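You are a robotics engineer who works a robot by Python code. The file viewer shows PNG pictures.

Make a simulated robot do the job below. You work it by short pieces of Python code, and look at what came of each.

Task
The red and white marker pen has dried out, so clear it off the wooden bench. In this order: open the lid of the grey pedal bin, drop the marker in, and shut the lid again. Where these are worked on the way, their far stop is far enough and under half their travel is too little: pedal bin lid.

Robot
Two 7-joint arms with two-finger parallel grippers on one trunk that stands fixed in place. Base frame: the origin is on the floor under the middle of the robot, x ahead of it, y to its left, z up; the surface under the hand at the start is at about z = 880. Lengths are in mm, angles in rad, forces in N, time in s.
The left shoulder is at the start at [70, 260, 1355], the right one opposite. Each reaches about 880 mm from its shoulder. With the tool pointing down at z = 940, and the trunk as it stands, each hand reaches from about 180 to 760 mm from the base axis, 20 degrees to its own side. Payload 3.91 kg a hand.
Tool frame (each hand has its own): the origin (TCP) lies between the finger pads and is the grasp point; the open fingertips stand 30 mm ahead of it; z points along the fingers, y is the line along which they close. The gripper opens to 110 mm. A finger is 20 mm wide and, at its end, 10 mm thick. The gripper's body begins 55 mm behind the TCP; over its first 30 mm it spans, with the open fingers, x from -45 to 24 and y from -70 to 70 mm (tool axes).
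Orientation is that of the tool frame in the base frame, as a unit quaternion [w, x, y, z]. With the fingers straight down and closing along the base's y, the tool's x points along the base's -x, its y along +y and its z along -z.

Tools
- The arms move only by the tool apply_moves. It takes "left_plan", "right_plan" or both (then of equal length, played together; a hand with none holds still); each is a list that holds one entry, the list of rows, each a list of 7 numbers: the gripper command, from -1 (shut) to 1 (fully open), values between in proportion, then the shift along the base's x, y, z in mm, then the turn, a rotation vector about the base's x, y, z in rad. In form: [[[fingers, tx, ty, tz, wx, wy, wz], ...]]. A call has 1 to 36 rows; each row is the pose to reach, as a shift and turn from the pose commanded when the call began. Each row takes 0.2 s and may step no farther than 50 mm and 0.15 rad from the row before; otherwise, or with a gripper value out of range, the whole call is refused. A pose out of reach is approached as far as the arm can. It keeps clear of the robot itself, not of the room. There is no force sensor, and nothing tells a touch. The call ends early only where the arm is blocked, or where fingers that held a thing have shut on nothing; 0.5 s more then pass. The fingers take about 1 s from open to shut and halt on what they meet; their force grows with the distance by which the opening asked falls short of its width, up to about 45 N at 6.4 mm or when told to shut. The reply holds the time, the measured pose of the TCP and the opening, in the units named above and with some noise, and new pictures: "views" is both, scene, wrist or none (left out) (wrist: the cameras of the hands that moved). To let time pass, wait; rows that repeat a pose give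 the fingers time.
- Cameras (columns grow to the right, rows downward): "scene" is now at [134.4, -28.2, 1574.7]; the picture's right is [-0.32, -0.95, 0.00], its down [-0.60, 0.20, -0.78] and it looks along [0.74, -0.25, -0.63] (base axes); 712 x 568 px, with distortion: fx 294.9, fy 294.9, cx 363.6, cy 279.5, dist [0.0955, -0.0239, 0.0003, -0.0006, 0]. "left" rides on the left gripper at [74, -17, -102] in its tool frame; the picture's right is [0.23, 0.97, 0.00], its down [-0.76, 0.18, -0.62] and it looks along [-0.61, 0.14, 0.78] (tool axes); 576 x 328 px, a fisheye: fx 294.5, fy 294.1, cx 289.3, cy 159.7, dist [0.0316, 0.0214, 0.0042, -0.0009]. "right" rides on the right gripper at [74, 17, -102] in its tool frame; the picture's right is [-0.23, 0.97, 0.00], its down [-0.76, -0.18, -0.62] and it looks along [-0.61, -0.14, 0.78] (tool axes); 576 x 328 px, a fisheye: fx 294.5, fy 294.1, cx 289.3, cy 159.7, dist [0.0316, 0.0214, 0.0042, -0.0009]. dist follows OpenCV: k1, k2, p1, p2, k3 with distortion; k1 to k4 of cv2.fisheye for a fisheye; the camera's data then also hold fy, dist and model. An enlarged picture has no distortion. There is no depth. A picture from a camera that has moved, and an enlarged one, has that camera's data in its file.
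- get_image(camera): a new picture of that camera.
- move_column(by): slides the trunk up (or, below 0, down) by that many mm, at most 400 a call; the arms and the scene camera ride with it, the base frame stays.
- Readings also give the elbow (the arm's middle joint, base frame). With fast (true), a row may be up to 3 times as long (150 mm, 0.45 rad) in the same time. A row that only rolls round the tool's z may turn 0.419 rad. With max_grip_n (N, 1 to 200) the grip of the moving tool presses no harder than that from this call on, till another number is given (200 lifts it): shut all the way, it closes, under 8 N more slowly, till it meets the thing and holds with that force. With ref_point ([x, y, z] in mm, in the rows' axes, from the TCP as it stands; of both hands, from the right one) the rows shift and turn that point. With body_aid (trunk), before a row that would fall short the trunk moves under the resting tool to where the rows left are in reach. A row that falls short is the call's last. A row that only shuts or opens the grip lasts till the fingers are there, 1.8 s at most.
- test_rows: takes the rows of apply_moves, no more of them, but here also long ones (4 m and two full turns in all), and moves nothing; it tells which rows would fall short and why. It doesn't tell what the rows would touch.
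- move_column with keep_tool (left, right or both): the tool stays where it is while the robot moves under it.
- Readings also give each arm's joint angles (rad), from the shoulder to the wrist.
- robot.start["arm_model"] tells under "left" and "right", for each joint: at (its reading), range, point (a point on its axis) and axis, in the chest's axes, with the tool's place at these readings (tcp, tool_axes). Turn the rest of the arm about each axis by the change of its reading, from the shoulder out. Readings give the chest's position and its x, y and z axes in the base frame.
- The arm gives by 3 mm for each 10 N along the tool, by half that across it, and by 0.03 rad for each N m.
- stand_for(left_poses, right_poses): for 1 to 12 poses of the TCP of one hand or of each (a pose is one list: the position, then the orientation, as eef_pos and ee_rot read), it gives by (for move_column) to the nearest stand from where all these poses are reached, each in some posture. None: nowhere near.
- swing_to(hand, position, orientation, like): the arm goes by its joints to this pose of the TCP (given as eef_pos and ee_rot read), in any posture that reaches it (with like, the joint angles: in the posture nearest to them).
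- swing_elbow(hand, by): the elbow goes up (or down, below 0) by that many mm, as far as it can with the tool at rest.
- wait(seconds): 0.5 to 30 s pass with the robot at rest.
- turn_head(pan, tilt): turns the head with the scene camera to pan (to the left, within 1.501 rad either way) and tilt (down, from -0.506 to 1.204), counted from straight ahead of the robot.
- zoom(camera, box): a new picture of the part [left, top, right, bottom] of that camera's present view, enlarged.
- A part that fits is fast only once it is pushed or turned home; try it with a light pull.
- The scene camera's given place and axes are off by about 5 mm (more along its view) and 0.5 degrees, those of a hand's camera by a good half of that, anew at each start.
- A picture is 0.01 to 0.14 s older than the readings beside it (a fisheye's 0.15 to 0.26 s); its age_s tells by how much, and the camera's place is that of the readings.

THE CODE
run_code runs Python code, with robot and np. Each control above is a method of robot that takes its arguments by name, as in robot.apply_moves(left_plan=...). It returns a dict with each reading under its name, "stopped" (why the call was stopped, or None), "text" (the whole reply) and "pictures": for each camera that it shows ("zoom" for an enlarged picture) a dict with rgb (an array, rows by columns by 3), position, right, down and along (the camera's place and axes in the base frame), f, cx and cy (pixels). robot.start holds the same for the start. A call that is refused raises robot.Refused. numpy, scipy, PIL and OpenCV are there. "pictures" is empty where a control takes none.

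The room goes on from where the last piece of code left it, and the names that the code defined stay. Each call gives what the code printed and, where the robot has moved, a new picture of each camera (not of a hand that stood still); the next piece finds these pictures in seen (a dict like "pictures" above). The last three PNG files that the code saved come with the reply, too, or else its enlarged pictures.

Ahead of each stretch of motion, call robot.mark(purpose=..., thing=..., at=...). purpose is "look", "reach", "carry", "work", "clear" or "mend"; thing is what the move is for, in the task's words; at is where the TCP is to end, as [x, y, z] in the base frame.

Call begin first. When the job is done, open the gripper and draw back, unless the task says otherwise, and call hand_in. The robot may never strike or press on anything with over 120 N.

Request:
begin()

```text
The code runs in /workdir/runs/start0.
clock: 0.0
left_eef_pos: [69.1, 273.6, 480.2]
left_ee_rot: [0.046, 0.108, 0.993, 0.003]
left_grip_width: 109.8
left_joint angles: [-0.215, 0.061, -0.201, 0.428, 0.0, -0.115, -0.005]
left_elbow: [18.9, 278.2, 980.7]
right_eef_pos: [356.2, -368.0, 1599.9]
right_ee_rot: [0.0, 0.0, 1.0, 0.0]
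right_grip_width: 110.0
right_joint angles: [2.84, -0.295, 2.354, 1.417, -1.269, 2.011, 1.162]
right_elbow: [200.5, -171.3, 1700.9]
trunk travel left (down, up): [-865.0, 75.0]
chest position: [0.1, 0.4, 1354.5]
chest axes: [[1.0, 0.0, -0.0001], [0.0, 1.0, 0.0], [0.0001, 0.0, 1.0]]
head pan, tilt: [-0.323, 0.682]
at 0 s; pictures: scene, right, left
```

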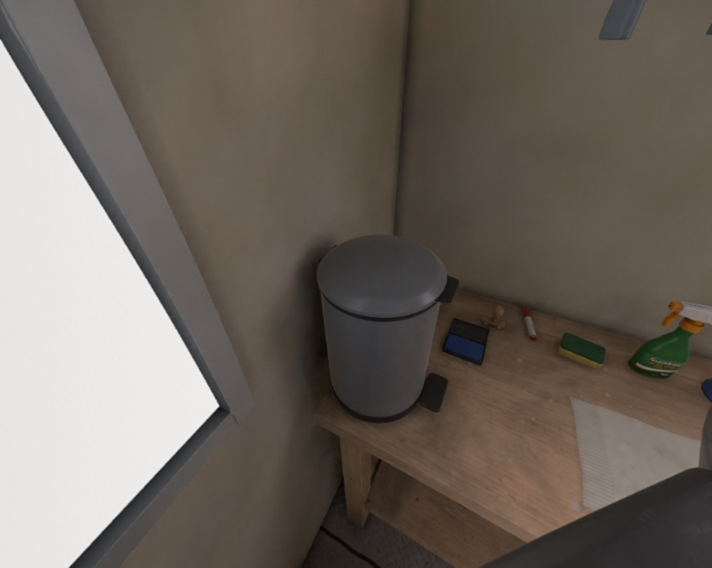

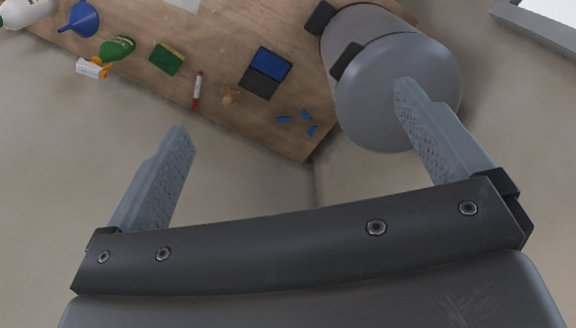

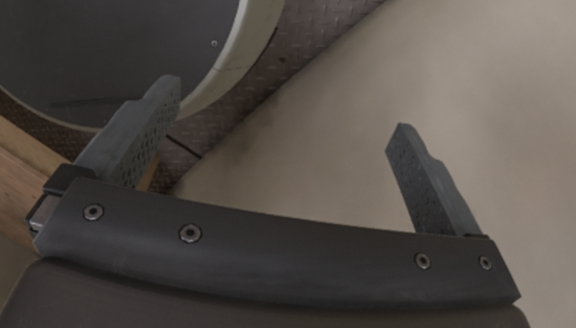

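```python
import json
s=robot.start
print({k:v for k,v in s.items() if k not in('pictures','text')})
for k,p in s['pictures'].items():
    print(k,{a:b for a,b in p.items() if a!='rgb'})
from PIL import Image
z1=robot.zoom(camera='scene',box=[290,215,490,435])
z2=robot.zoom(camera='scene',box=[430,280,620,400])
z3=robot.zoom(camera='right',box=[280,0,480,170])
for i,z in enumerate([z1,z2,z3]):
    p=z['pictures']['zoom']; print({a:b for a,b in p.items() if a!='rgb'}, p['rgb'].shape)
    Image.fromarray(p['rgb']).save(f'z{i}.png')
```

```text
{'stopped': None, 'clock': 0.0, 'left_eef_pos': [69.1, 273.6, 480.2], 'left_ee_rot': [0.046, 0.108, 0.993, 0.003], 'left_grip_width': 109.8, 'left_joint angles': [-0.215, 0.061, -0.201, 0.428, 0.0, -0.115, -0.005], 'left_elbow': [18.9, 278.2, 980.7], 'right_eef_pos': [356.2, -368.0, 1599.9], 'right_ee_rot': [0.0, 0.0, 1.0, 0.0], 'right_grip_width': 110.0, 'right_joint angles': [2.84, -0.295, 2.354, 1.417, -1.269, 2.011, 1.162], 'right_elbow': [200.5, -171.3, 1700.9], 'trunk travel left (down, up)': [-865.0, 75.0], 'chest position': [0.1, 0.4, 1354.5], 'chest axes': [[1.0, 0.0, -0.0001], [0.0, 1.0, 0.0], [0.0001, 0.0, 1.0]], 'head pan, tilt': [-0.323, 0.682], 'arm_model': {'left': {'at': [-0.2152, 0.06144, -0.20141, 0.4283, -0.00035, -0.11484, -0.00471], 'range': [[-1.15192, 2.96706], [-0.40143, 2.56563], [-2.56563, 2.56563], [0.03491, 2.51327], [-1.46608, 1.46608], [-2.00713, 2.00713], [-3.00197, 3.00197]], 'point': [[69.9, 187.8, 0.1], [69.9, 260.1, 0.1], [45.7, 267.1, -110.6], [18.9, 277.2, -375.8], [36.2, 277.3, -609.2], [51.9, 275.2, -685.1], [57.0, 275.0, -739.9]], 'axis': [[0.0, -1.0, 0.0], [0.9769, 0.0, -0.2135], [0.2131, -0.0614, 0.9751], [-0.2083, -0.9779, -0.016], [0.9568, -0.2072, 0.2038], [-0.2084, -0.9779, -0.0156], [-0.0916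, 0.0036, 0.9958]], 'slides': [False, False, False, False, False, False, False], 'tcp': [69.3, 274.5, -874.3], 'tool_axes': [[-0.9727, 0.2136, -0.0902], [0.2131, 0.9769, 0.0161], [0.0916, -0.0036, -0.9958]]}, 'right': {'at': [2.84017, -0.29496, 2.35497, 1.41773, -1.26955, 2.00992, 1.16309], 'range': [[-1.15192, 2.96706], [-0.40143, 2.56563], [-2.56563, 2.56563], [0.03491, 2.51327], [-1.46608, 1.46608], [-2.00713, 2.00713], [-3.00197, 3.00197]], 'point': [[69.9, -187.8, 0.1], [69.9, -260.2, 0.1], [102.1, -227.2, 103.8], [200.2, -171.2, 345.4], [384.1, -304.1, 402.8], [356.3, -368.5, 435.8], [356.3, -368.6, 380.8]], 'axis': [[0.0, -1.0, 0.0], [0.9549, 0.0, -0.2968], [0.284, 0.2907, 0.9137], [0.6151, 0.6758, -0.4062], [0.1685, 0.3906, 0.905], [0.9181, -0.3964, 0.0001], [0.0, -0.0002, -1.0]], 'slides': [False, False, False, False, False, False, False], 'tcp': [356.3, -368.6, 245.8], 'tool_axes': [[-1.0, -0.0002, 0.0], [-0.0002, 1.0, -0.0002], [0.0, -0.0002, -1.0]]}}}
scene {'position': array([ 134.4,  -28.2, 1574.7]), 'right': array([-0.3181, -0.9481,  0.    ]), 'down': array([-0.598 ,  0.2006, -0.776 ]), 'along': array([ 0.7356, -0.2468, -0.6308]), 'f': 294.9, 'cx': 363.6, 'cy': 279.5, 'fy': 294.9, 'dist': array([ 0.0955, -0.0239,  0.0003, -0.0006,  0.    ]), 'model': 'radial', 'age_s': 0.077}
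right {'position': array([ 283.1, -352.8, 1706.1]), 'right': array([ 0.2257,  0.9742, -0.0014]), 'down': array([ 0.7611, -0.1755,  0.6245]), 'along': array([ 0.6082, -0.1421, -0.781 ]), 'f': 294.5, 'cx': 289.3, 'cy': 159.7, 'fy': 294.1, 'dist': array([ 0.0316,  0.0214,  0.0042, -0.0009]), 'model': 'fisheye', 'age_s': 0.197}
left {'position': array([-14.9, 273.7, 576.4]), 'right': array([-0.0144,  0.9999, -0.0049]), 'down': array([0.7218, 0.0137, 0.692 ]), 'along': array([ 0.692 ,  0.0064, -0.7219]), 'f': 294.5, 'cx': 289.3, 'cy': 159.7, 'fy': 294.1, 'dist': array([ 0.0316,  0.0214,  0.0042, -0.0009]), 'model': 'fisheye', 'age_s': 0.171}
{'position': array([ 134.4,  -28.2, 1574.7]), 'right': array([-0.3181, -0.9481,  0.    ]), 'down': array([-0.598 ,  0.2006, -0.776 ]), 'along': array([ 0.7356, -0.2468, -0.6308]), 'f': 779.7, 'cx': 288.1, 'cy': 169.6, 'age_s': 0.077} (571, 712, 3)
{'position': array([ 134.4,  -28.2, 1574.7]), 'right': array([-0.3181, -0.9481,  0.    ]), 'down': array([-0.598 ,  0.2006, -0.776 ]), 'along': array([ 0.7356, -0.2468, -0.6308]), 'f': 1176.4, 'cx': -260.1, 'cy': 48.7, 'age_s': 0.077} (571, 712, 3)
{'position': array([ 283.1, -352.8, 1706.1]), 'right': array([ 0.2257,  0.9742, -0.0014]), 'down': array([ 0.7611, -0.1755,  0.6245]), 'along': array([ 0.6082, -0.1421, -0.781 ]), 'f': 674.3, 'cx': 23.3, 'cy': 505.9, 'age_s': 0.197} (576, 576, 3)
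at 0 s; pictures: z0.png, z1.png, z2.png
```

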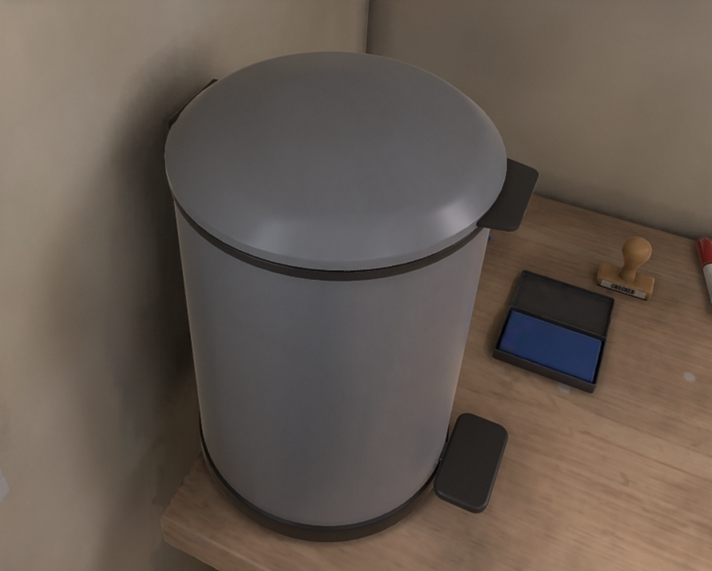

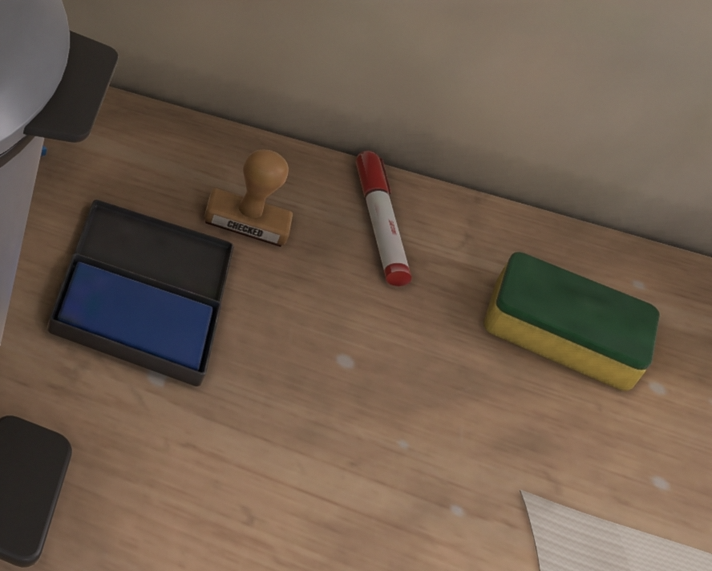

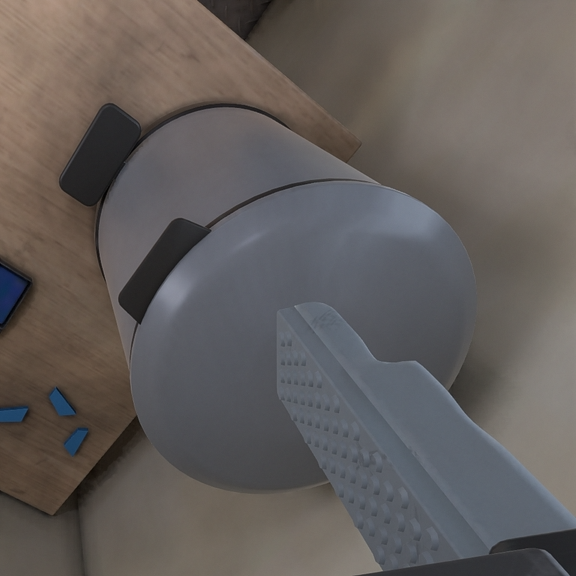

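```python
import cv2
np.set_printoptions(precision=1,suppress=True)
def ray(p,u,v):
    fx=p['f']; fy=p.get('fy',fx)
    if 'dist' in p and p.get('dist') is not None:
        K=np.array([[fx,0,p['cx']],[0,fy,p['cy']],[0,0,1.]])
        pt=np.array([[[u,v]]],float)
        if p['model']=='fisheye': x,y=cv2.fisheye.undistortPoints(pt,K,np.array(p['dist'],float))[0,0]
        else: x,y=cv2.undistortPoints(pt,K,np.array(p['dist'],float))[0,0]
    else:
        x=(u-p['cx'])/fx; y=(v-p['cy'])/fy
    d=np.array(p['right'])*x+np.array(p['down'])*y+np.array(p['along'])
    return np.array(p['position'],float),d/np.linalg.norm(d)
def onz(p,u,v,z):
    o,d=ray(p,u,v); return o+d*(z-o[2])/d[2]
def tri(*obs):
    A=np.zeros((3,3));b=np.zeros(3);rs=[]
    for p,u,v in obs:
        o,d=ray(p,u,v);M=np.eye(3)-np.outer(d,d);A+=M;b+=M@o;rs.append((o,M))
    x=np.linalg.solve(A,b)
    return x,[round(float(np.linalg.norm(M@(x-o))),1) for o,M in rs]
def proj(p,X):
    X=np.atleast_2d(np.array(X,float))-p['position']
    c=np.stack([X@p['right'],X@p['down'],X@p['along']],1)
    fx=p['f']; fy=p.get('fy',fx)
    K=np.array([[fx,0,p['cx']],[0,fy,p['cy']],[0,0,1.]])
    if p.get('dist') is not None:
        if p['model']=='fisheye': return cv2.fisheye.projectPoints(c[None],np.zeros(3),np.zeros(3),K,np.array(p['dist'],float))[0][0]
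        return cv2.projectPoints(c,np.zeros(3),np.zeros(3),K,np.array(p['dist'],float))[0][:,0]
    return np.stack([c[:,0]/c[:,2]*fx+p['cx'],c[:,1]/c[:,2]*fy+p['cy']],1)
Z0,Z1,Z2=[z['pictures']['zoom'] for z in (z1,z2,z3)]
S0=s['pictures']['scene'];R0=s['pictures']['right']
print('bench corner',tri((Z0,162,520),(Z2,362,143)))
print('tab near root',tri((Z0,477,225),(Z2,211,229)))
print('tab near outer',tri((Z0,517,232),(Z2,177,216)))
print('tab far outer',tri((Z0,540,170),(Z2,116,302)))
print('pedal near outer',tri((Z0,483,511),(Z2,106,100)))
print('pedal far outer',tri((Z0,510,427),(Z2,56,185)))
z4=robot.zoom(camera='right',box=[140,20,300,140]);Z3=z4['pictures']['zoom']
Image.fromarray(Z3['rgb']).save('z3.png')
z5=robot.zoom(camera='scene',box=[305,225,385,290]);Z4=z5['pictures']['zoom']
Image.fromarray(Z4['rgb']).save('z4.png')
z6=robot.zoom(camera='scene',box=[405,255,485,320]);Z5=z6['pictures']['zoom']
Image.fromarray(Z5['rgb']).save('z5.png')
```

```text
bench corner (array([510.2, -27.9, 874.8]), [5.5, 5.5])
tab near root (array([ 446.8, -261.1, 1228.6]), [1.4, 1.4])
tab near outer (array([ 433.4, -282.7, 1227.8]), [1.3, 1.3])
tab far outer (array([ 483.2, -331.4, 1228.3]), [1.5, 1.5])
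pedal near outer (array([ 403.4, -296.7,  915.4]), [1.3, 1.3])
pedal far outer (array([ 469.4, -362.2,  915.3]), [2.3, 2.3])
at 0 s; pictures: z3.png, z4.png, z5.png
```

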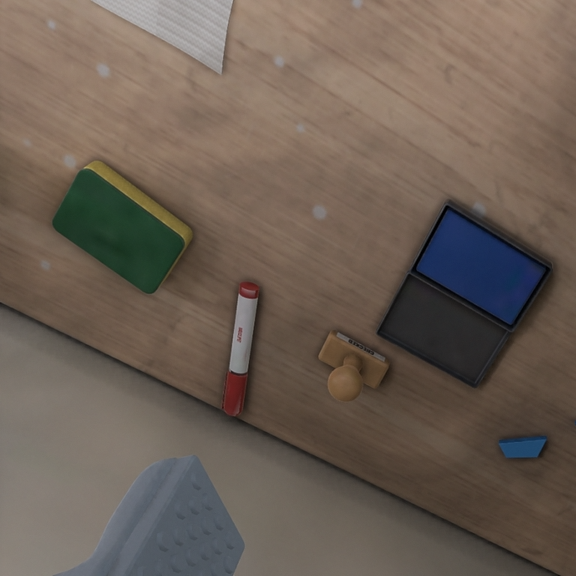

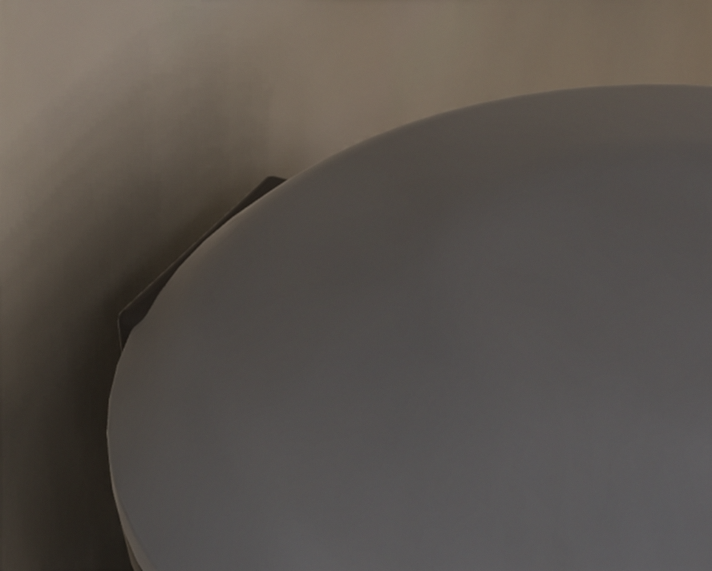

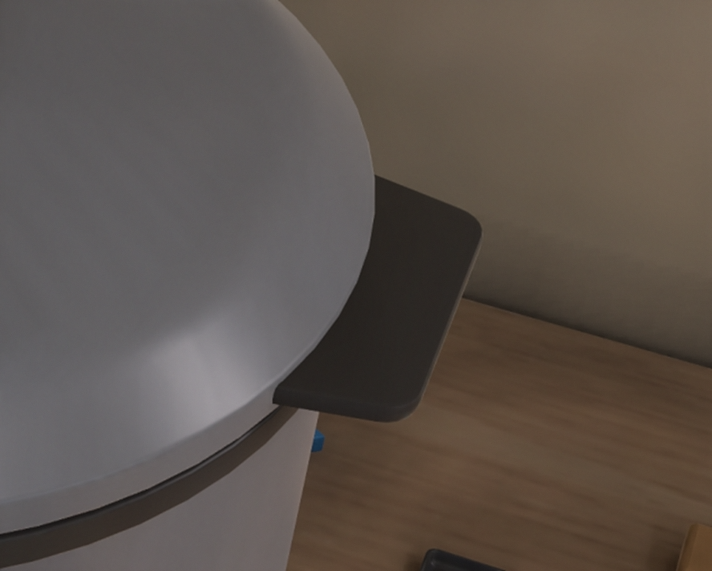

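```python
print('marker tip cap',tri((Z1,367,153),(Z3,231,415)))
print('marker cap/body',tri((Z1,377,190),(Z3,238,373)))
print('marker end',tri((Z1,398,275),(Z3,249,288)))
print('spot',tri((Z1,345,361),(Z3,320,213)))
print('spot',tri((Z1,457,511),(Z3,280,61)))
print('spot',tri((Z1,659,483),(Z3,103,71)))
print('cloth corner',tri((Z1,522,491),(Z3,222,73)))
print('stamp knob',tri((Z1,266,170),(Z3,344,384)))
print('sponge',tri((Z1,578,308),(Z3,120,230)))
for uv in [(316,421),(500,528),(400,470)]: print('front edge',onz(S0,*uv,880))
for uv in [(110,88),(400,172),(710,257)]: print('back edge',onz(Z1,*uv,880))
for uv in [(0,303),(300,447),(560,574)]: print('back edge',onz(Z3,*uv,880))
for uv in [(362,143),(52,516),(200,0)]: print('left corners',onz(Z2,*uv,880))
# lid rim
from scipy.optimize import least_squares
rim0=[(166,168),(175,198),(200,227),(250,256),(300,268),(350,270),(400,263),(450,243),(477,224)]
rim2=[(211,228),(250,201),(300,184),(350,180),(400,191),(440,214),(470,258),(477,300),(468,350),(141,323),(131,370),(140,420),(170,462),(210,485),(260,492),(310,486)]
for z in (1220,1225,1230,1235):
  for P,pts in((Z0,rim0),(Z2,rim2)):
    X=np.array([onz(P,u,v,z) for u,v in pts])
    r=least_squares(lambda c:np.hypot(X[:,0]-c[0],X[:,1]-c[1])-c[2],[540,-220,110])
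    print(z,r.x,np.abs(r.fun).max())
for z in (1215,1225,1235):
    print('hinge',onz(Z4,118,316,z),onz(Z4,271,176,z))
for uv in [(274,397),(417,408),(485,218),(376,175)]: print('tab',onz(Z5,*uv,1229))
```

```text
marker tip cap (array([ 660. , -773.6,  863.6]), [4.1, 4.1])
marker cap/body (array([ 615.2, -742.3,  871.4]), [3.4, 3.4])
marker end (array([ 538.4, -696.5,  867.8]), [3.0, 3.0])
spot (array([ 490. , -608. ,  861.1]), [3.4, 3.4])
spot (array([ 369.2, -593.3,  864.6]), [2.3, 2.3])
spot (array([ 344. , -740.2,  858.8]), [2.0, 2.0])
cloth corner (array([ 366.3, -642.5,  866.5]), [2.4, 2.4])
stamp knob (array([ 629.1, -627.5,  918.4]), [3.7, 3.7])
sponge (array([ 457.6, -775. ,  891.9]), [2.2, 2.2])
front edge [487.1 -30.4 880. ]
front edge [ 202.8 -307.5  880. ]
front edge [ 336.5 -174.5  880. ]
back edge [ 785.5 -597.7  880. ]
back edge [ 616.7 -767.4  880. ]
back edge [ 466.6 -926.3  880. ]
back edge [ 498.2 -924.1  880. ]
back edge [ 707.6 -710.   880. ]
back edge [ 934.9 -481.6  880. ]
left corners [513.6 -26.4 880. ]
left corners [ 956.7 -463.3  880. ]
left corners [ 346.8 -191.   880. ]
1220 [ 559.3 -204.4  122.3] 0.7176909765536692
1220 [ 566.9 -198.3  130.7] 2.039827695375891
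1225 [ 553.3 -201.9  120.6] 0.7075741283995285
1225 [ 563.9 -199.9  129.3] 2.0188461312896493
1230 [ 547.3 -199.4  118.8] 0.6974573157685455
1230 [ 561.  -201.5  128. ] 1.9978645679327371
1235 [ 541.3 -196.9  117.1] 0.687340497932766
1235 [ 558.1 -203.1  126.7] 1.9768830039130165
hinge [ 642.3  -98.1 1215. ] [ 690.6 -147.8 1215. ]
hinge [ 628.2  -96.1 1225. ] [ 675.1 -144.5 1225. ]
hinge [ 614.   -94.2 1235. ] [ 659.6 -141.2 1235. ]
tab [ 445.8 -261.1 1229. ]
tab [ 434.2 -285.8 1229. ]
tab [ 480.5 -330.5 1229. ]
tab [ 500.7 -316.4 1229. ]
at 0 s; pictures: none, as the robot has not moved
```

```python
from scipy.spatial.transform import Rotation as Rot, Slerp
# wall corner (vertical line)
def hl(p,u,v):
    o,d=ray(p,u,v); return o[:2],d[:2]/np.linalg.norm(d[:2])
o1,d1=hl(Z0,368,25);o2,d2=hl(Z2,79,560)
t=np.linalg.solve(np.stack([d1,-d2],1),o2-o1);print('room corner',o1+t[0]*d1)
print('spray',onz(S0,652,368,870),tri((S0,690,312),(R0,92,68)),'funnel',onz(R0,84,18,870),'bottle',onz(R0,35,8,870))
print('window frame corner ray',ray(S0,237,422))
print('floor/wall',onz(S0,303,565,0),onz(S0,322,525,0),onz(s['pictures']['left'],380,2,0),onz(s['pictures']['left'],200,160,0))
def q2R(q): return Rot.from_quat([q[1],q[2],q[3],q[0]])
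def R2q(R):
    q=R.as_quat(); return [float(q[3]),float(q[0]),float(q[1]),float(q[2])]
ang=np.radians(46.0)
f=-np.array([np.cos(ang),np.sin(ang),0]); up=np.array([0,0,1.]); a=np.cross(up,f)
print(f,a)
H=np.array([641.,-112,1225])
def Rlid(pitch):
    p=np.radians(pitch); z=-f*np.cos(p)-up*np.sin(p); x=-a; y=np.cross(z,x)
    return Rot.from_matrix(np.stack([x,y,z],1))
def lidpt(th,r,h=0):
    t=np.radians(th); e=f*np.cos(t)+up*np.sin(t); n=-f*np.sin(t)+up*np.cos(t)
    return H+r*e+h*n
for th,pi in [(0,10),(0,20),(30,30),(60,45),(80,50),(90,55),(100,60),(110,60)]:
    R=Rlid(pi);P=lidpt(th,262)-R.apply([0,0,20])
    r=robot.stand_for(right_poses=[list(map(float,P))+R2q(R)])
    print(th,pi,P,r['text'])
```

```text
room corner [ 994.8 -431.1]
spray [ 363.3 -908.2  870. ] (array([ 378. , -889.7, 1068.2]), [4.1, 4.1]) funnel [ 242.8 -997.7  870. ] bottle [  132.2 -1168.    870. ]
window frame corner ray (array([ 134.4,  -28.2, 1574.7]), array([ 0.5,  0.2, -0.8]))
floor/wall [433.3 110.7   0. ] [520.4  20.7   0. ] [111.3 448.1  -0. ] [543.6  29.1   0. ]
[-0.7 -0.7 -0. ] [ 0.7 -0.7  0. ]
0 10 [ 445.3 -314.6 1228.5] by: 0.0
0 20 [ 445.9 -314.  1231.8] by: 0.0
30 30 [ 471.4 -287.7 1366. ] by: 0.0
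60 45 [ 540.2 -216.4 1466. ] by: 0.0
80 50 [ 600.5 -154.  1498.3] by: 0.0
90 55 [ 633.  -120.3 1503.4] by: 0.0
100 60 [ 665.7  -86.5 1500.3] by: 0.0
110 60 [ 696.3  -54.7 1488.5] by: 0.0
at 0 s; pictures: scene
```

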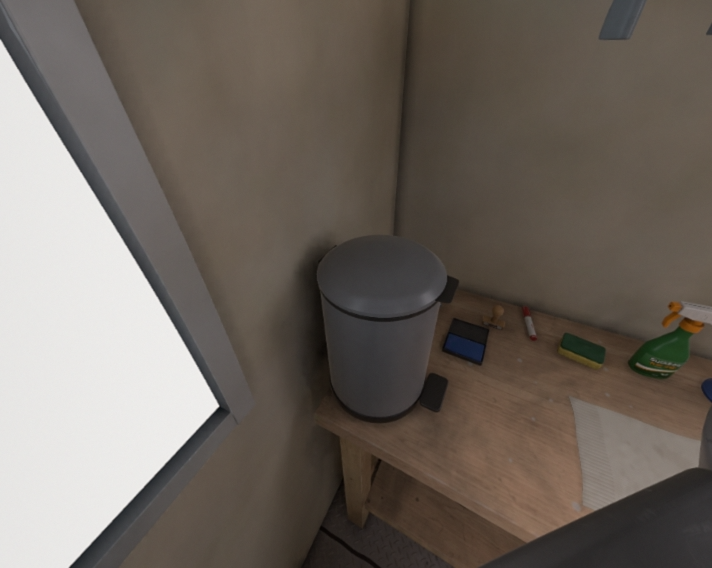

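```python
AM=s['arm_model']['right']
def fk(q,chest=np.array([0,0,1354.5])):
    T=np.eye(4);pts=[]
    for i in range(7):
        p=np.array(AM['point'][i]);ax=np.array(AM['axis'][i]);ax=ax/np.linalg.norm(ax)
        pts.append(T[:3,:3]@p+T[:3,3]+chest)
        Rm=Rot.from_rotvec(ax*(q[i]-AM['at'][i])).as_matrix()
        Ti=np.eye(4);Ti[:3,:3]=Rm;Ti[:3,3]=p-Rm@p;T=T@Ti
    return T[:3,:3]@np.array(AM['tcp'])+T[:3,3]+chest,Rot.from_matrix(T[:3,:3]@np.array(AM['tool_axes']).T),np.array(pts)
lo,hi=np.array(AM['range']).T
def ik(P,R,q0,chest=np.array([0,0,1354.5]),w=0.5):
    def res(q):
        p,r,_=fk(q,chest); return np.r_[p-P,200*(r*R.inv()).as_rotvec(),w*(q-q0)]
    r=least_squares(res,np.clip(q0,lo+1e-3,hi-1e-3),bounds=(lo,hi))
    return r.x,np.linalg.norm(r.fun[:6])
cur={'P':np.array(s['right_eef_pos']),'R':q2R(s['right_ee_rot']),'g':1.0}
def g_of(w): return w/55.0-1
def rows_of(poses):
    return [[float(g)]+list(map(float,P-cur['P']))+list(map(float,(R*cur['R'].inv()).as_rotvec())) for g,P,R in poses]
def test(poses):
    r=robot.test_rows(right_plan=[rows_of(poses)]);print(r['text']);return r
poses=[(0,lidpt(0,340,20),Rlid(20))]
for th,pi in [(0,20),(15,22),(30,27),(45,34),(60,42),(80,55)]:
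    R=Rlid(pi);poses.append((0,lidpt(th,262)-R.apply([0,0,20]),R))
test(poses)
np.set_printoptions(precision=2,suppress=True)
rng=np.random.default_rng(0)
for g,P,R in [poses[0],poses[1],poses[-1]]:
    print(P);sol=[]
    for k in range(14):
        q,e=ik(P,R,rng.uniform(lo,hi))
        if e<1: sol.append((fk(q)[2][3],q))
    for e,q in sorted(sol,key=lambda t:t[0][2]): print('  ',q,e)
```

```text
right hand would fall short: row 1, 2, 3, 4, 5, 6, 7 (row 1: joint 5, 6 at its end (1 is at the shoulder); short by 338.0 mm and 1.326 rad; another posture of the arm reaches the last pose; with body_aid the robot looks for a place from which the rows are in reach)
[ 404.82 -356.58 1245.  ]
   [2.97 0.97 2.39 2.41 0.69 0.17 2.93] [ 126.45 -584.05 1544.47]
   [2.43 0.62 2.22 2.43 1.43 0.23 2.88] [ 275.37 -499.11 1566.33]
[ 445.94 -313.99 1231.84]
   [-0.19  1.84 -0.26  2.39  0.16 -0.02  3.  ] [ 117.16 -627.35 1438.87]
   [-0.2   1.84 -0.26  2.39  0.16 -0.02  3.  ] [ 117.22 -627.31 1439.01]
   [2.47 0.7  2.57 2.4  1.13 0.02 2.93] [ 264.57 -516.13 1556.43]
[ 601.43 -152.98 1499.4 ]
   [ 2.61 -0.28  2.42  1.27  1.47  0.43 -1.42] [ 278.1  -174.88 1660.38]
at 0 s; pictures: scene
```

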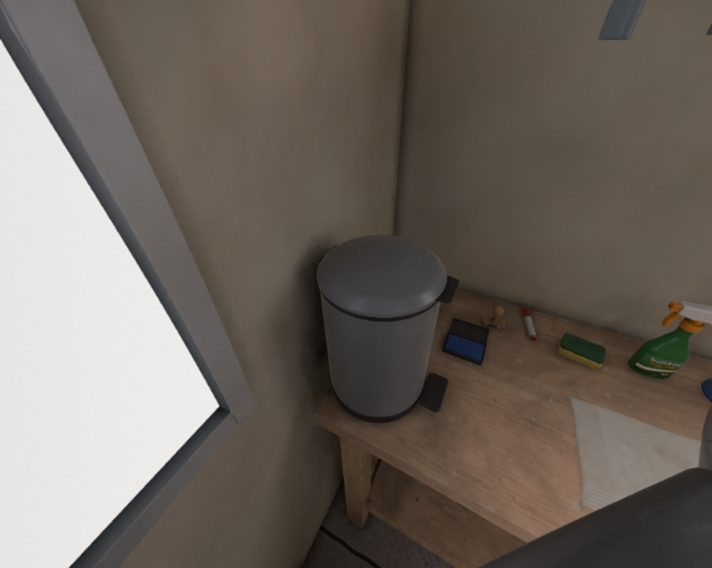

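```python
def sols(P,R,n=30,chest=np.array([0,0,1354.5])):
    out=[]
    for k in range(n):
        q0=rng.uniform(lo,hi)
        q,e=ik(P,R,q0,chest,w=0.05)
        if e<1: out.append((fk(q,chest)[2][3],q))
    return sorted(out,key=lambda t:t[0][2])
def Rlid(pitch,sg=1):
    p=np.radians(pitch); z=-f*np.cos(p)-up*np.sin(p); x=a*sg; y=np.cross(z,x)
    return Rot.from_matrix(np.stack([x,y,z],1))
import time;t0=time.time()
for sg in (1,-1):
  for th,pi in [(0,20),(45,30),(80,45)]:
    R=Rlid(pi,sg);P=lidpt(th,262)-R.apply([0,0,20])
    print(sg,th,pi,P)
    for e,q in sols(P,R,20): print('  ',q,e)
print(time.time()-t0)
```

```text
1 0 20 [ 445.94 -313.99 1231.84]
   [ 0.3   0.78  0.52  2.41 -1.47  0.04 -0.03] [ 171.23 -537.12 1115.47]
   [ 0.19  0.92  0.43  2.41 -1.24  0.02 -0.04] [ 139.57 -568.32 1144.03]
   [ 2.22  1.61 -2.34  2.39 -0.28 -0.02 -0.11] [  88.22 -639.18 1341.42]
   [ 1.87  1.6  -2.01  2.39 -0.26 -0.02 -0.11] [  88.92 -639.29 1346.76]
   [ 1.76  1.6  -1.91  2.39 -0.26 -0.02 -0.11] [  89.09 -639.31 1347.99]
   [ 1.73  1.6  -1.87  2.39 -0.25 -0.02 -0.11] [  89.15 -639.31 1348.42]
   [ 1.56  1.6  -1.71  2.39 -0.25 -0.02 -0.11] [  89.42 -639.32 1350.21]
   [ 1.13  1.6  -1.29  2.39 -0.23 -0.02 -0.11] [  90.11 -639.31 1354.55]
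   [ 1.07  1.6  -1.24  2.39 -0.22 -0.02 -0.11] [  90.21 -639.31 1355.15]
   [-0.59  2.34 -0.5   2.4   0.95  0.   -0.2 ] [ 233.18 -542.22 1549.38]
   [ 2.3   0.51  2.41  2.41  1.47  0.04 -0.22] [ 323.53 -464.29 1549.92]
   [ 2.33  0.54  2.44  2.41  1.42  0.04 -0.22] [ 314.9  -472.1  1552.59]
   [ 2.47  0.7   2.57  2.4   1.13  0.02 -0.21] [ 264.55 -516.11 1556.48]
   [-0.69  2.46 -0.59  2.41  1.16  0.02 -0.21] [ 269.36 -512.02 1556.93]
1 45 30 [ 500.27 -257.73 1420.26]
   [ 1.51  0.97 -0.51  2.17 -1.47  0.12  0.47] [ 297.22 -563.93 1368.96]
   [ 1.63  1.06 -0.73  2.18 -1.3   0.14  0.48] [ 271.7  -579.83 1389.9 ]
   [ 2.07  1.17 -1.38  2.19 -0.97  0.17  0.51] [ 220.9  -597.03 1443.37]
   [-0.76  1.97  1.33  2.19 -0.78  0.18  0.52] [ 195.65 -596.82 1477.1 ]
   [ 2.43  1.16 -1.88  2.19 -0.75  0.18  0.52] [ 191.82 -596.11 1482.78]
   [ 2.5   1.15 -1.97  2.19 -0.7   0.19  0.53] [ 186.27 -594.72 1491.3 ]
   [-0.32  2.09  0.68  2.2  -0.43  0.2   0.55] [ 158.04 -578.08 1542.54]
   [-0.22  2.18  0.49  2.2  -0.28  0.2   0.57] [ 146.46 -563.11 1570.28]
   [-0.12  2.35  0.2   2.2   0.    0.21  0.59] [ 133.46 -525.43 1618.7 ]
   [-0.1   2.52 -0.01  2.2   0.27  0.2   0.62] [ 132.25 -480.97 1657.1 ]
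   [-0.1   2.57 -0.06  2.2   0.34  0.2   0.62] [ 133.77 -467.82 1665.97]
   [ 2.71 -0.07  2.29  2.17  1.47  0.12  0.71] [ 246.42 -256.56 1690.69]
1 80 45 [ 599.57 -154.9  1497.16]
   [ 2.08  0.55 -1.19  1.46 -1.47  0.21  0.3 ] [ 358.84 -432.32 1530.72]
   [ 2.08  0.55 -1.19  1.46 -1.47  0.21  0.3 ] [ 358.84 -432.32 1530.72]
   [ 2.22  0.58 -1.47  1.51 -1.25  0.34  0.38] [ 332.58 -442.91 1558.94]
   [ 2.35  0.59 -1.72  1.55 -1.05  0.43  0.46] [ 308.75 -445.04 1584.64]
   [ 2.42  0.58 -1.84  1.57 -0.94  0.47  0.51] [ 296.47 -443.43 1597.96]
   [-0.69  2.57  1.23  1.58 -0.88  0.49  0.53] [ 289.73 -441.73 1605.31]
   [-0.69  2.57  1.23  1.58 -0.88  0.49  0.53] [ 289.73 -441.73 1605.31]
   [-0.69  2.57  1.23  1.58 -0.88  0.49  0.53] [ 289.73 -441.73 1605.31]
   [ 2.52  0.56 -2.05  1.6  -0.75  0.52  0.59] [ 276.94 -436.71 1619.39]
   [ 2.74  0.4  -2.57  1.64 -0.19  0.6   0.85] [ 232.58 -391.79 1671.38]
   [ 2.7  -0.23  2.57  1.51  1.27  0.33  1.49] [ 251.04 -189.23 1680.61]
   [ 2.7  -0.23  2.57  1.51  1.27  0.33  1.49] [ 251.04 -189.23 1680.61]
-1 0 20 [ 445.94 -313.99 1231.84]
   [-0.2   1.84 -0.26  2.39  0.16 -0.02  3.  ] [ 117.89 -626.92 1440.34]
   [-0.2   1.84 -0.26  2.39  0.16 -0.02  3.  ] [ 117.89 -626.91 1440.35]
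   [-0.2   1.84 -0.26  2.39  0.16 -0.02  3.  ] [ 117.9  -626.91 1440.35]
   [2.3  0.51 2.41 2.41 1.47 0.04 2.92] [ 323.54 -464.33 1549.87]
   [2.47 0.7  2.57 2.4  1.13 0.02 2.93] [ 264.57 -516.13 1556.43]
-1 45 30 [ 500.27 -257.73 1420.26]
   [ 1.51  0.97 -0.51  2.17 -1.47  0.12 -2.67] [ 297.2  -563.95 1368.91]
   [ 1.51  0.97 -0.51  2.17 -1.47  0.12 -2.67] [ 297.2  -563.95 1368.91]
   [ 2.25  1.18 -1.63  2.19 -0.86  0.18 -2.63] [ 205.72 -597.78 1462.88]
   [-0.82  1.97  1.42  2.19 -0.82  0.18 -2.62] [ 200.67 -597.47 1469.85]
   [-0.78  1.97  1.37  2.19 -0.79  0.18 -2.62] [ 197.42 -597.1  1474.48]
   [-0.52  2.01  1.    2.19 -0.62  0.19 -2.61] [ 176.89 -591.23 1506.6 ]
   [-0.43  2.04  0.86  2.19 -0.54  0.19 -2.6 ] [ 168.53 -586.6  1521.54]
   [-0.11  2.39  0.15  2.2   0.06  0.21 -2.54] [ 132.27 -516.41 1627.73]
   [ 2.87  0.11  2.57  2.18  1.09  0.16 -2.45] [ 194.03 -319.76 1708.4 ]
-1 80 45 [ 599.57 -154.9  1497.16]
   [ 2.08  0.55 -1.19  1.46 -1.47  0.21 -2.84] [ 358.84 -432.37 1530.69]
   [ 2.08  0.55 -1.19  1.46 -1.47  0.21 -2.84] [ 358.84 -432.37 1530.69]
   [ 2.22  0.58 -1.47  1.51 -1.25  0.34 -2.76] [ 332.31 -443.01 1559.18]
   [ 2.45  0.58 -1.91  1.58 -0.88  0.49 -2.61] [ 289.9  -441.82 1605.09]
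   [-0.69  2.57  1.23  1.58 -0.88  0.49 -2.61] [ 289.6  -441.74 1605.42]
   [-0.69  2.57  1.23  1.58 -0.88  0.49 -2.61] [ 289.6  -441.74 1605.42]
   [ 2.67  0.48 -2.37  1.63 -0.42  0.58 -2.4 ] [ 247.67 -414.   1652.72]
   [ 2.62 -0.32  2.36  1.46  1.47  0.21 -1.58] [ 270.   -163.41 1662.37]
   [ 2.74  0.4  -2.57  1.64 -0.19  0.6  -2.3 ] [ 232.57 -391.83 1671.37]
   [ 2.7  -0.23  2.57  1.51  1.27  0.33 -1.65] [ 251.03 -189.24 1680.62]
11.971971035003662
at 0 s; pictures: none, as the robot has not moved
```

```python
q_start=np.array(s['right_joint angles'])
Ppre=lidpt(0,365,45);Rpre=Rlid(22)
print(Ppre)
def pathinfo(q1,q0=q_start):
    ps=[];es=[];ws=[]
    for t in np.linspace(0,1,41):
        p,r,pts=fk(q0+(q1-q0)*t);ps.append(p);es.append(pts[3]);ws.append(pts[5])
    ps=np.array(ps);d=ps[-1]-ps[0];L=np.linalg.norm(d);d/=L
    tt=np.clip((ps-ps[0])@d,0,L);dev=np.linalg.norm(ps-ps[0]-tt[:,None]*d,axis=1)
    return dev.max(),ps[:,2].min(),((560-ps[:,0]-ps[:,1])/1.414).min(),np.linalg.norm(np.diff(ps,axis=0),axis=1).sum(),ps,np.array(es)
for e,q in sols(Ppre,Rpre,50):
    print(q,e,np.array(pathinfo(q)[:4]))
```

```text
[ 387.45 -374.56 1270.  ]
[ 0.1   0.95  0.88  2.44 -1.47  0.34  0.03] [ 109.22 -582.33 1157.58] [ 275.68 1270.    386.92  887.  ]
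[ 0.1   0.95  0.88  2.44 -1.47  0.34  0.03] [ 109.22 -582.33 1157.58] [ 275.68 1270.    386.92  887.  ]
[ 0.1   0.95  0.88  2.44 -1.47  0.34  0.03] [ 109.22 -582.33 1157.58] [ 275.68 1270.    386.92  887.  ]
[ 0.1   0.95  0.88  2.44 -1.47  0.34  0.03] [ 109.22 -582.33 1157.58] [ 275.68 1270.    386.92  887.  ]
[ 0.05  0.98  0.88  2.44 -1.41  0.33  0.03] [  98.66 -587.16 1163.81] [ 280.17 1270.    386.92  898.95]
[-0.36  1.13  0.97  2.43 -1.05  0.3   0.01] [  38.12 -613.89 1220.34] [ 313.34 1270.    386.92  994.17]
[-0.46  1.16  1.    2.42 -0.98  0.29  0.  ] [  28.53 -617.88 1234.25] [ 321.06 1270.    386.92 1018.37]
[ 2.2   1.89 -1.89  2.42 -0.71  0.27 -0.02] [   1.12 -628.34 1292.38] [ 488.57 1270.    366.06 1609.24]
[-1.06  1.26  1.32  2.42 -0.65  0.27 -0.03] [  -2.81 -629.58 1305.59] [ 368.66 1270.    386.92 1183.35]
[-1.15  1.27  1.38  2.42 -0.61  0.27 -0.03] [  -5.08 -630.22 1314.69] [ 376.18 1270.    386.92 1211.58]
[-1.15  1.27  1.38  2.42 -0.61  0.27 -0.03] [  -5.08 -630.22 1314.69] [ 376.18 1270.    386.92 1211.58]
[-1.15  1.27  1.38  2.42 -0.61  0.27 -0.03] [  -5.08 -630.22 1314.69] [ 376.18 1270.    386.92 1211.58]
[ 1.91  1.87 -1.71  2.42 -0.57  0.27 -0.03] [  -6.82 -630.66 1322.81] [ 468.89 1270.    348.56 1578.02]
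[ 1.38  1.88 -1.38  2.41 -0.35  0.26 -0.05] [ -11.84 -630.3  1376.44] [ 436.23 1270.    331.42 1519.17]
[ 1.32  1.88 -1.34  2.41 -0.33  0.26 -0.06] [ -11.72 -629.91 1382.65] [ 433.19 1270.    330.46 1513.15]
[ 1.05  1.91 -1.18  2.41 -0.19  0.25 -0.07] [  -8.81 -626.79 1414.16] [ 421.07 1270.    327.78 1487.9 ]
[ 0.52  2.02 -0.94  2.41  0.13  0.25 -0.1 ] [  14.52 -611.28 1488.05] [ 412.29 1270.    327.71 1466.36]
[ 0.34  2.09 -0.89  2.41  0.29  0.26 -0.11] [  32.64 -600.67 1518.38] [ 413.43 1270.    328.02 1469.53]
[ 0.24  2.13 -0.88  2.41  0.38  0.26 -0.12] [  46.33 -592.95 1535.87] [ 414.79 1270.    328.15 1473.41]
[ 0.05  2.23 -0.87  2.42  0.59  0.27 -0.14] [  79.46 -574.85 1566.82] [ 418.09 1270.    328.5  1482.66]
[-0.04  2.27 -0.88  2.42  0.69  0.27 -0.15] [  98.88 -564.54 1579.71] [ 419.7  1270.    328.88 1486.88]
[ 2.52  0.56  2.06  2.44  1.47  0.34 -0.2 ] [ 261.25 -483.63 1594.59] [ 189.24 1219.89  386.92  627.26]
[ 2.52  0.56  2.06  2.44  1.47  0.34 -0.2 ] [ 261.25 -483.63 1594.59] [ 189.24 1219.89  386.92  627.26]
[ 2.52  0.56  2.06  2.44  1.47  0.34 -0.2 ] [ 261.25 -483.63 1594.59] [ 189.24 1219.89  386.92  627.26]
[ 2.52  0.56  2.06  2.44  1.47  0.34 -0.2 ] [ 261.25 -483.63 1594.59] [ 189.24 1219.89  386.92  627.26]
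[ 2.52  0.56  2.06  2.44  1.47  0.34 -0.2 ] [ 261.25 -483.63 1594.59] [ 189.24 1219.89  386.92  627.26]
[-0.29  2.41 -0.94  2.42  1.    0.29 -0.18] [ 162.29 -531.88 1603.17] [ 422.6  1270.    330.93 1491.88]
[ 2.67  0.63  2.13  2.43  1.25  0.32 -0.19] [ 215.65 -505.45 1605.09] [ 196.7  1223.72  386.92  627.54]
[-0.35  2.44 -0.96  2.43  1.09  0.3  -0.18] [ 180.58 -522.72 1605.54] [ 422.94 1270.    331.97 1490.56]
at 0 s; pictures: none, as the robot has not moved
```

```python
md=np.array([0.845,-0.535,0])
def Rm(tilt,md=md):
    t=np.radians(tilt);z=md*np.sin(t)-up*np.cos(t);y=np.cross(up,md);x=np.cross(y,z)
    return Rot.from_matrix(np.stack([x,y,z],1))
for tilt in (15,25,35,45):
    print(tilt,robot.stand_for(right_poses=[[590,-725,895]+R2q(Rm(tilt))])['text'])
for e,q in sols(np.array([580,-720,895.]),Rm(25),20,chest=np.array([0,0,1204.5])): print(q,e)
print()
for r_,h_ in [(380,110),(400,150),(420,120)]:
    Ppre=lidpt(0,r_,h_);Rpre=Rlid(25)
    q,e=ik(Ppre,Rpre,np.array([0.3,0.95,0.6,2.4,-1.3,0.3,0]))
    pi_=pathinfo(q);print(Ppre,q,e,pi_[:4]);print(np.c_[pi_[4],pi_[5]][::4])
```

```text
15 by: -200.0
25 by: -300.0
35 by: -300.0
45 by: -300.0
[ 0.77  0.49  0.58  1.06  0.35 -1.51 -0.55] [ 316.36 -453.04  989.65]
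[ 1.03  0.44  0.72  0.82  1.09 -1.22 -1.39] [ 368.73 -438.93 1053.31]
[ 0.87  0.92 -0.07  0.75 -1.2  -0.9   1.24] [ 267.3  -559.26 1079.18]
[ 0.97  1.   -0.44  0.75 -1.2  -0.66  1.42] [ 265.01 -570.4  1105.38]
[ 1.3   0.41  1.27  0.75  1.2  -0.66 -1.89] [ 395.33 -438.28 1123.87]
[ 1.2   1.08 -1.08  0.8  -1.12 -0.32  1.69] [ 264.49 -580.56 1144.29]
[ 1.23  1.08 -1.16  0.81 -1.1  -0.28  1.72] [ 264.67 -581.28 1148.86]
[ 1.63  1.08 -2.05  0.94 -0.84  0.06  2.1 ] [ 272.65 -581.16 1202.15]

[ 377.03 -385.35 1335.  ] [ 0.23  1.15  0.88  2.41 -1.47  0.46  0.2 ] 0.0008532370028148654 (np.float64(298.5290737420032), np.float64(1334.9999288112524), np.float64(401.92247160199156), np.float64(909.0924189694636))
[[ 356.36 -368.58 1600.53  200.24 -171.21 1699.89]
 [ 339.29 -458.6  1507.79  286.93 -228.11 1664.44]
 [ 280.53 -520.88 1439.05  357.34 -285.28 1601.34]
 [ 204.12 -552.5  1413.5   402.37 -341.33 1518.95]
 [ 140.71 -555.12 1432.63  417.04 -395.01 1428.43]
 [ 115.61 -534.51 1479.72  401.18 -445.19 1341.79]
 [ 138.96 -499.21 1526.6   359.3  -490.88 1269.93]
 [ 202.11 -458.85 1544.87  299.64 -531.28 1220.92]
 [ 281.47 -422.37 1516.86  232.72 -565.75 1198.84]
 [ 347.81 -396.59 1441.75  169.54 -593.85 1203.32]
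 [ 377.03 -385.35 1335.    119.85 -615.26 1229.82]]
[ 363.14 -399.74 1375.  ] [ 0.24  1.24  0.95  2.35 -1.47  0.56  0.24] 0.0011617206300600976 (np.float64(303.01738687289145), np.float64(1374.9999635319668), np.float64(404.68012810696047), np.float64(907.6660093297919))
[[ 356.36 -368.58 1600.53  200.24 -171.21 1699.89]
 [ 341.66 -459.14 1506.19  286.86 -231.59 1664.82]
 [ 284.03 -522.98 1433.11  356.64 -292.28 1601.35]
 [ 205.42 -557.   1401.89  399.95 -351.68 1518.41]
 [ 135.64 -562.49 1416.62  411.69 -408.28 1427.97]
 [ 101.04 -544.68 1463.36  392.06 -460.72 1342.87]
 [ 114.46 -511.68 1515.65  346.32 -507.83 1274.58]
 [ 170.71 -472.81 1544.95  283.78 -548.64 1231.35]
 [ 249.06 -436.98 1531.4   216.05 -582.39 1216.88]
 [ 321.5  -411.22 1470.75  155.04 -608.54 1229.92]
 [ 363.14 -399.74 1375.    110.95 -626.74 1264.61]]
[ 349.24 -414.12 1345.  ] [-0.01  1.18  1.16  2.36 -1.47  0.58  0.14] 0.0018954902969565259 (np.float64(279.680816723337), np.float64(1345.0000033497645), np.float64(404.68012810696047), np.float64(881.1254364545861))
[[ 356.36 -368.58 1600.53  200.24 -171.21 1699.89]
 [ 350.01 -453.76 1496.74  295.09 -228.77 1658.63]
 [ 297.28 -515.31 1415.12  370.01 -286.78 1585.59]
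 [ 220.72 -550.74 1377.11  414.01 -343.84 1491.44]
 [ 150.86 -560.98 1386.96  421.6  -398.62 1390.33]
 [ 114.52 -550.09 1430.45  393.72 -449.9  1297.27]
 [ 124.7  -524.4  1480.82  337.39 -496.58 1225.34]
 [ 176.23 -491.35 1509.39  264.27 -537.72 1183.33]
 [ 248.58 -458.27 1496.4   188.42 -572.55 1174.25]
 [ 314.29 -431.18 1437.68  123.55 -600.45 1194.95]
 [ 349.25 -414.12 1345.     80.61 -621.   1236.95]]
at 0 s; pictures: scene
```

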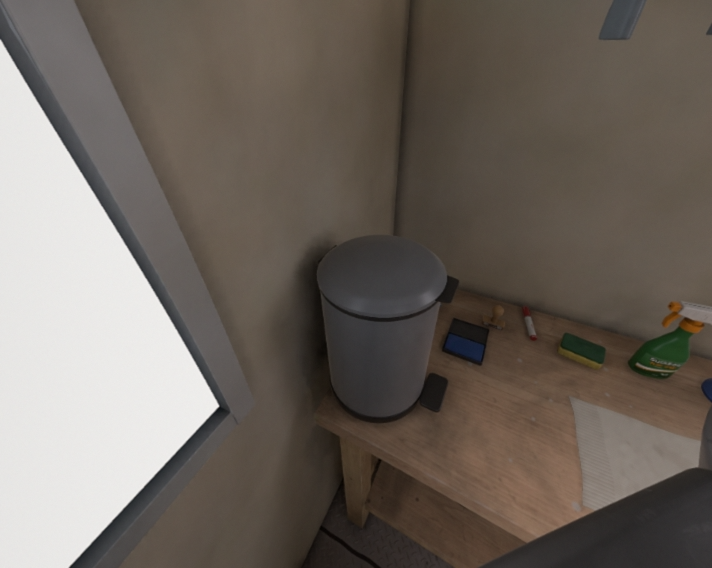

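```python
from scipy.optimize import minimize
Pt=np.array(AM['point']);Ax=np.array(AM['axis']);Ax/=np.linalg.norm(Ax,axis=1)[:,None];At=np.array(AM['at'])
def fkb(Q,chest=np.array([0,0,1354.5])):
    n=len(Q);R=np.tile(np.eye(3),(n,1,1));T=np.zeros((n,3));E=None
    for i in range(7):
        if i==3:E=R@Pt[i]+T+chest
        M=Rot.from_rotvec(Ax[i]*(Q[:,i]-At[i])[:,None]).as_matrix()
        T=T+np.einsum('nij,nj->ni',R,Pt[i]-M@Pt[i]);R=R@M
    return R@np.array(AM['tcp'])+T+chest,R@np.array(AM['tool_axes']).T,E
Pg=lidpt(0,335,15);Rg=Rlid(15)
def cost(q,v=False):
    Q=q_start+np.linspace(0,1,25)[:,None]*(q-q_start)
    ps,Rs,E=fkb(Q);d=ps[-1]-ps[0];L=np.linalg.norm(d);d/=L
    tt=np.clip((ps-ps[0])@d,0,L);dev=np.linalg.norm(ps-ps[0]-tt[:,None]*d,axis=1).max()
    sink=min(ps[0,2],ps[-1,2])-ps[:,2].min()
    ln=np.linalg.norm(np.diff(ps,axis=0),axis=1).sum();rem=np.linalg.norm(ps[-1]-Pg)
    an=(Rot.from_matrix(Rs[-1])*Rg.inv()).magnitude()
    clr=np.hypot(ps[-1,0]-552,ps[-1,1]+202)
    if v: print(q,'dev',round(dev),'sink',round(sink),'len',round(ln),'rem',round(rem),round(an,2),ps[-1],Rs[-1][:,2],E[-1])
    return ln+rem*1.2+150*an+20*max(0,dev-180)+20*max(0,sink-30)+10*max(0,230-clr)+10*max(0,1260-ps[-1,2])
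b=[(-0.6,1.5),(0.2,1.4),(-1,1.3),(0.5,2.42),(-1.38,1.38),(-1.2,1.2),(-2,2)]
for k in range(6):
    r=minimize(cost,[rng.uniform(*x) for x in b],bounds=b,method='SLSQP',options={'maxiter':200});print(round(cost(r.x,True)))
```

```text
[ 1.5   0.2   1.09  2.42  1.38  1.2  -1.42] dev 111 sink 0 len 497 rem 298 1.46 [ 119.41 -423.39 1266.23] [-0.61  0.54 -0.58] [ 435.36 -362.39 1343.06]
1074
[ 0.02  0.2   0.14  1.89  0.46  1.19 -0.09] dev 180 sink 0 len 535 rem 48 1.82 [ 392.73 -393.38 1259.61] [-0.02  0.04  1.  ] [ 109.05 -340.76  985.67]
869
[ 0.24  0.2   0.87  1.8  -1.37  0.97 -1.54] dev 180 sink 0 len 537 rem 37 1.43 [ 409.68 -383.56 1260.  ] [0.19 0.57 0.8 ] [ 175.68 -358.78 1003.56]
795
[ 0.1   0.2   1.19  2.17 -1.38  0.7  -0.45] dev 168 sink 0 len 546 rem 69 0.86 [ 359.98 -397.26 1260.  ] [0.56 0.62 0.56] [ 117.53 -363.67  992.44]
757
[ 1.5   0.2   1.09  2.42  1.38  1.2  -1.42] dev 111 sink 0 len 497 rem 298 1.46 [ 119.41 -423.39 1266.23] [-0.61  0.54 -0.58] [ 435.36 -362.39 1343.06]
1074
[-0.23  0.2   0.8   2.2  -0.62  0.8  -0.53] dev 178 sink 0 len 558 rem 75 1.12 [ 349.33 -394.05 1260.  ] [0.5  0.43 0.75] [   9.19 -357.15  992.59]
815
at 0 s; pictures: none, as the robot has not moved
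```

```python
for r_,h_,pi in [(365,20,0),(365,40,0),(380,30,0),(365,20,8),(400,20,5),(365,20,-10),(365,0,0)]:
    P=lidpt(0,r_,h_);R=Rlid(pi)
    for q0 in ([0.2,0.5,0.9,2.4,-1.46,0.3,0],[0.0,0.7,0.9,2.4,-1.3,0.3,0]):
        q,e=ik(P,R,np.array(q0));print(r_,h_,pi,round(e,1),end=' ');cost(q,True)
```

```text
365 20 0 0.0 [ 0.05  0.54  1.04  2.35 -1.47  0.39 -0.3 ] dev 228 sink 0 len 733 rem 30 0.26 [ 387.45 -374.56 1245.  ] [ 0.69  0.72 -0.  ] [ 102.19 -477.71 1045.12]
365 20 0 0.0 [-0.07  0.61  0.97  2.35 -1.29  0.38 -0.31] dev 241 sink 0 len 765 rem 30 0.26 [ 387.45 -374.56 1245.  ] [ 0.69  0.72 -0.  ] [  67.01 -496.62 1057.56]
365 40 0 0.0 [ 0.1   0.58  1.05  2.38 -1.47  0.39 -0.22] dev 234 sink 0 len 737 rem 39 0.26 [ 387.45 -374.56 1265.  ] [ 0.69  0.72 -0.  ] [ 114.33 -488.93 1054.87]
365 40 0 0.0 [-0.04  0.64  0.99  2.37 -1.28  0.38 -0.23] dev 248 sink 0 len 771 rem 39 0.26 [ 387.45 -374.56 1265.  ] [ 0.69  0.72 -0.  ] [  76.66 -508.09 1067.13]
380 30 0 0.0 [ 0.04  0.57  1.09  2.35 -1.47  0.44 -0.27] dev 226 sink 0 len 722 rem 47 0.26 [ 377.03 -385.35 1255.  ] [ 0.69  0.72 -0.  ] [  95.95 -488.05 1052.05]
380 30 0 0.0 [-0.08  0.63  1.04  2.35 -1.29  0.43 -0.28] dev 238 sink 0 len 753 rem 47 0.26 [ 377.03 -385.35 1255.  ] [ 0.69  0.72 -0.  ] [  61.18 -504.31 1063.97]
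365 20 8 0.0 [ 0.04  0.66  0.99  2.39 -1.47  0.35 -0.21] dev 242 sink 0 len 784 rem 30 0.12 [ 387.45 -374.56 1245.  ] [ 0.69  0.71 -0.14] [  97.53 -513.81 1073.44]
365 20 8 0.0 [-0.06  0.71  0.96  2.38 -1.34  0.34 -0.22] dev 252 sink 0 len 809 rem 30 0.12 [ 387.45 -374.56 1245.  ] [ 0.69  0.71 -0.14] [  72.45 -527.16 1084.67]
400 20 5 0.0 [-0.05  0.64  1.13  2.34 -1.47  0.47 -0.28] dev 224 sink 0 len 736 rem 65 0.17 [ 363.14 -399.74 1245.  ] [ 0.69  0.72 -0.09] [  68.84 -509.48 1068.26]
400 20 5 0.0 [-0.14  0.68  1.1   2.34 -1.35  0.46 -0.29] dev 232 sink 0 len 756 rem 65 0.17 [ 363.14 -399.74 1245.  ] [ 0.69  0.72 -0.09] [  45.54 -518.99 1077.9 ]
365 20 -10 0.0 [ 0.06  0.41  1.07  2.3  -1.44  0.44 -0.41] dev 213 sink 0 len 677 rem 30 0.44 [ 387.45 -374.56 1245.  ] [0.68 0.71 0.17] [ 105.33 -435.13 1019.52]
365 20 -10 0.0 [-0.07  0.48  0.98  2.3  -1.23  0.44 -0.41] dev 227 sink 0 len 713 rem 30 0.44 [ 387.45 -374.56 1245.  ] [0.68 0.71 0.17] [  64.25 -457.71 1030.42]
365 0 0 0.0 [ 0.01  0.51  1.03  2.32 -1.47  0.38 -0.39] dev 222 sink 0 len 731 rem 34 0.26 [ 387.45 -374.56 1225.  ] [ 0.69  0.72 -0.  ] [  90.5  -466.96 1036.86]
365 0 0 0.0 [-0.1   0.57  0.96  2.32 -1.29  0.38 -0.39] dev 235 sink 0 len 762 rem 34 0.26 [ 387.45 -374.56 1225.  ] [ 0.69  0.72 -0.  ] [  57.43 -485.81 1049.51]
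at 0 s; pictures: none, as the robot has not moved
```

```python
for r_,h_,pi in [(400,0,-10),(400,0,-15),(420,0,-10),(410,0,-15),(400,10,-20),(420,-10,-8)]:
    P=lidpt(0,r_,h_);R=Rlid(pi)
    q,e=ik(P,R,np.array([0.0,0.4,1.15,2.25,-1.42,0.5,-0.5]));print(r_,h_,pi,round(e,1),end=' ');cost(q,True)
    print('   other:',[ (np.round(x[1][:3],1)) for x in sols(P,R,10) if x[1][2]>1.9][:2])
```

```text
400 0 -10 0.0 [-0.04  0.42  1.15  2.24 -1.45  0.54 -0.51] dev 196 sink 0 len 652 rem 67 0.44 [ 363.14 -399.74 1225.  ] [0.68 0.71 0.17] [  70.52 -439.44 1019.93]
   other: [array([2.6, 1.3, 2.3])]
400 0 -15 0.0 [-0.03  0.36  1.15  2.21 -1.43  0.57 -0.55] dev 189 sink 0 len 630 rem 67 0.52 [ 363.14 -399.74 1225.  ] [0.67 0.69 0.26] [  73.18 -421.4  1010.89]
   other: []
420 0 -10 0.0 [-0.07  0.44  1.19  2.21 -1.46  0.59 -0.52] dev 188 sink 0 len 641 rem 86 0.44 [ 349.24 -414.12 1225.  ] [0.68 0.71 0.17] [  57.54 -446.83 1024.22]
   other: []
410 0 -15 0.0 [-0.04  0.38  1.17  2.2  -1.44  0.6  -0.56] dev 186 sink 0 len 624 rem 76 0.52 [ 356.19 -406.93 1225.  ] [0.67 0.69 0.26] [  66.94 -425.49 1012.83]
   other: [array([2.6, 1.4, 2.4])]
400 10 -20 0.0 [-0.    0.32  1.16  2.2  -1.4   0.61 -0.55] dev 185 sink 0 len 608 rem 65 0.61 [ 363.14 -399.74 1235.  ] [0.65 0.68 0.34] [  81.49 -407.24 1004.77]
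   other: []
420 -10 -8 0.0 [-0.1   0.45  1.18  2.2  -1.47  0.58 -0.55] dev 189 sink 0 len 651 rem 89 0.4 [ 349.24 -414.12 1215.  ] [0.69 0.71 0.14] [  49.71 -450.28 1026.58]
   other: [array([3. , 1.3, 2. ])]
at 0 s; pictures: none, as the robot has not moved
```

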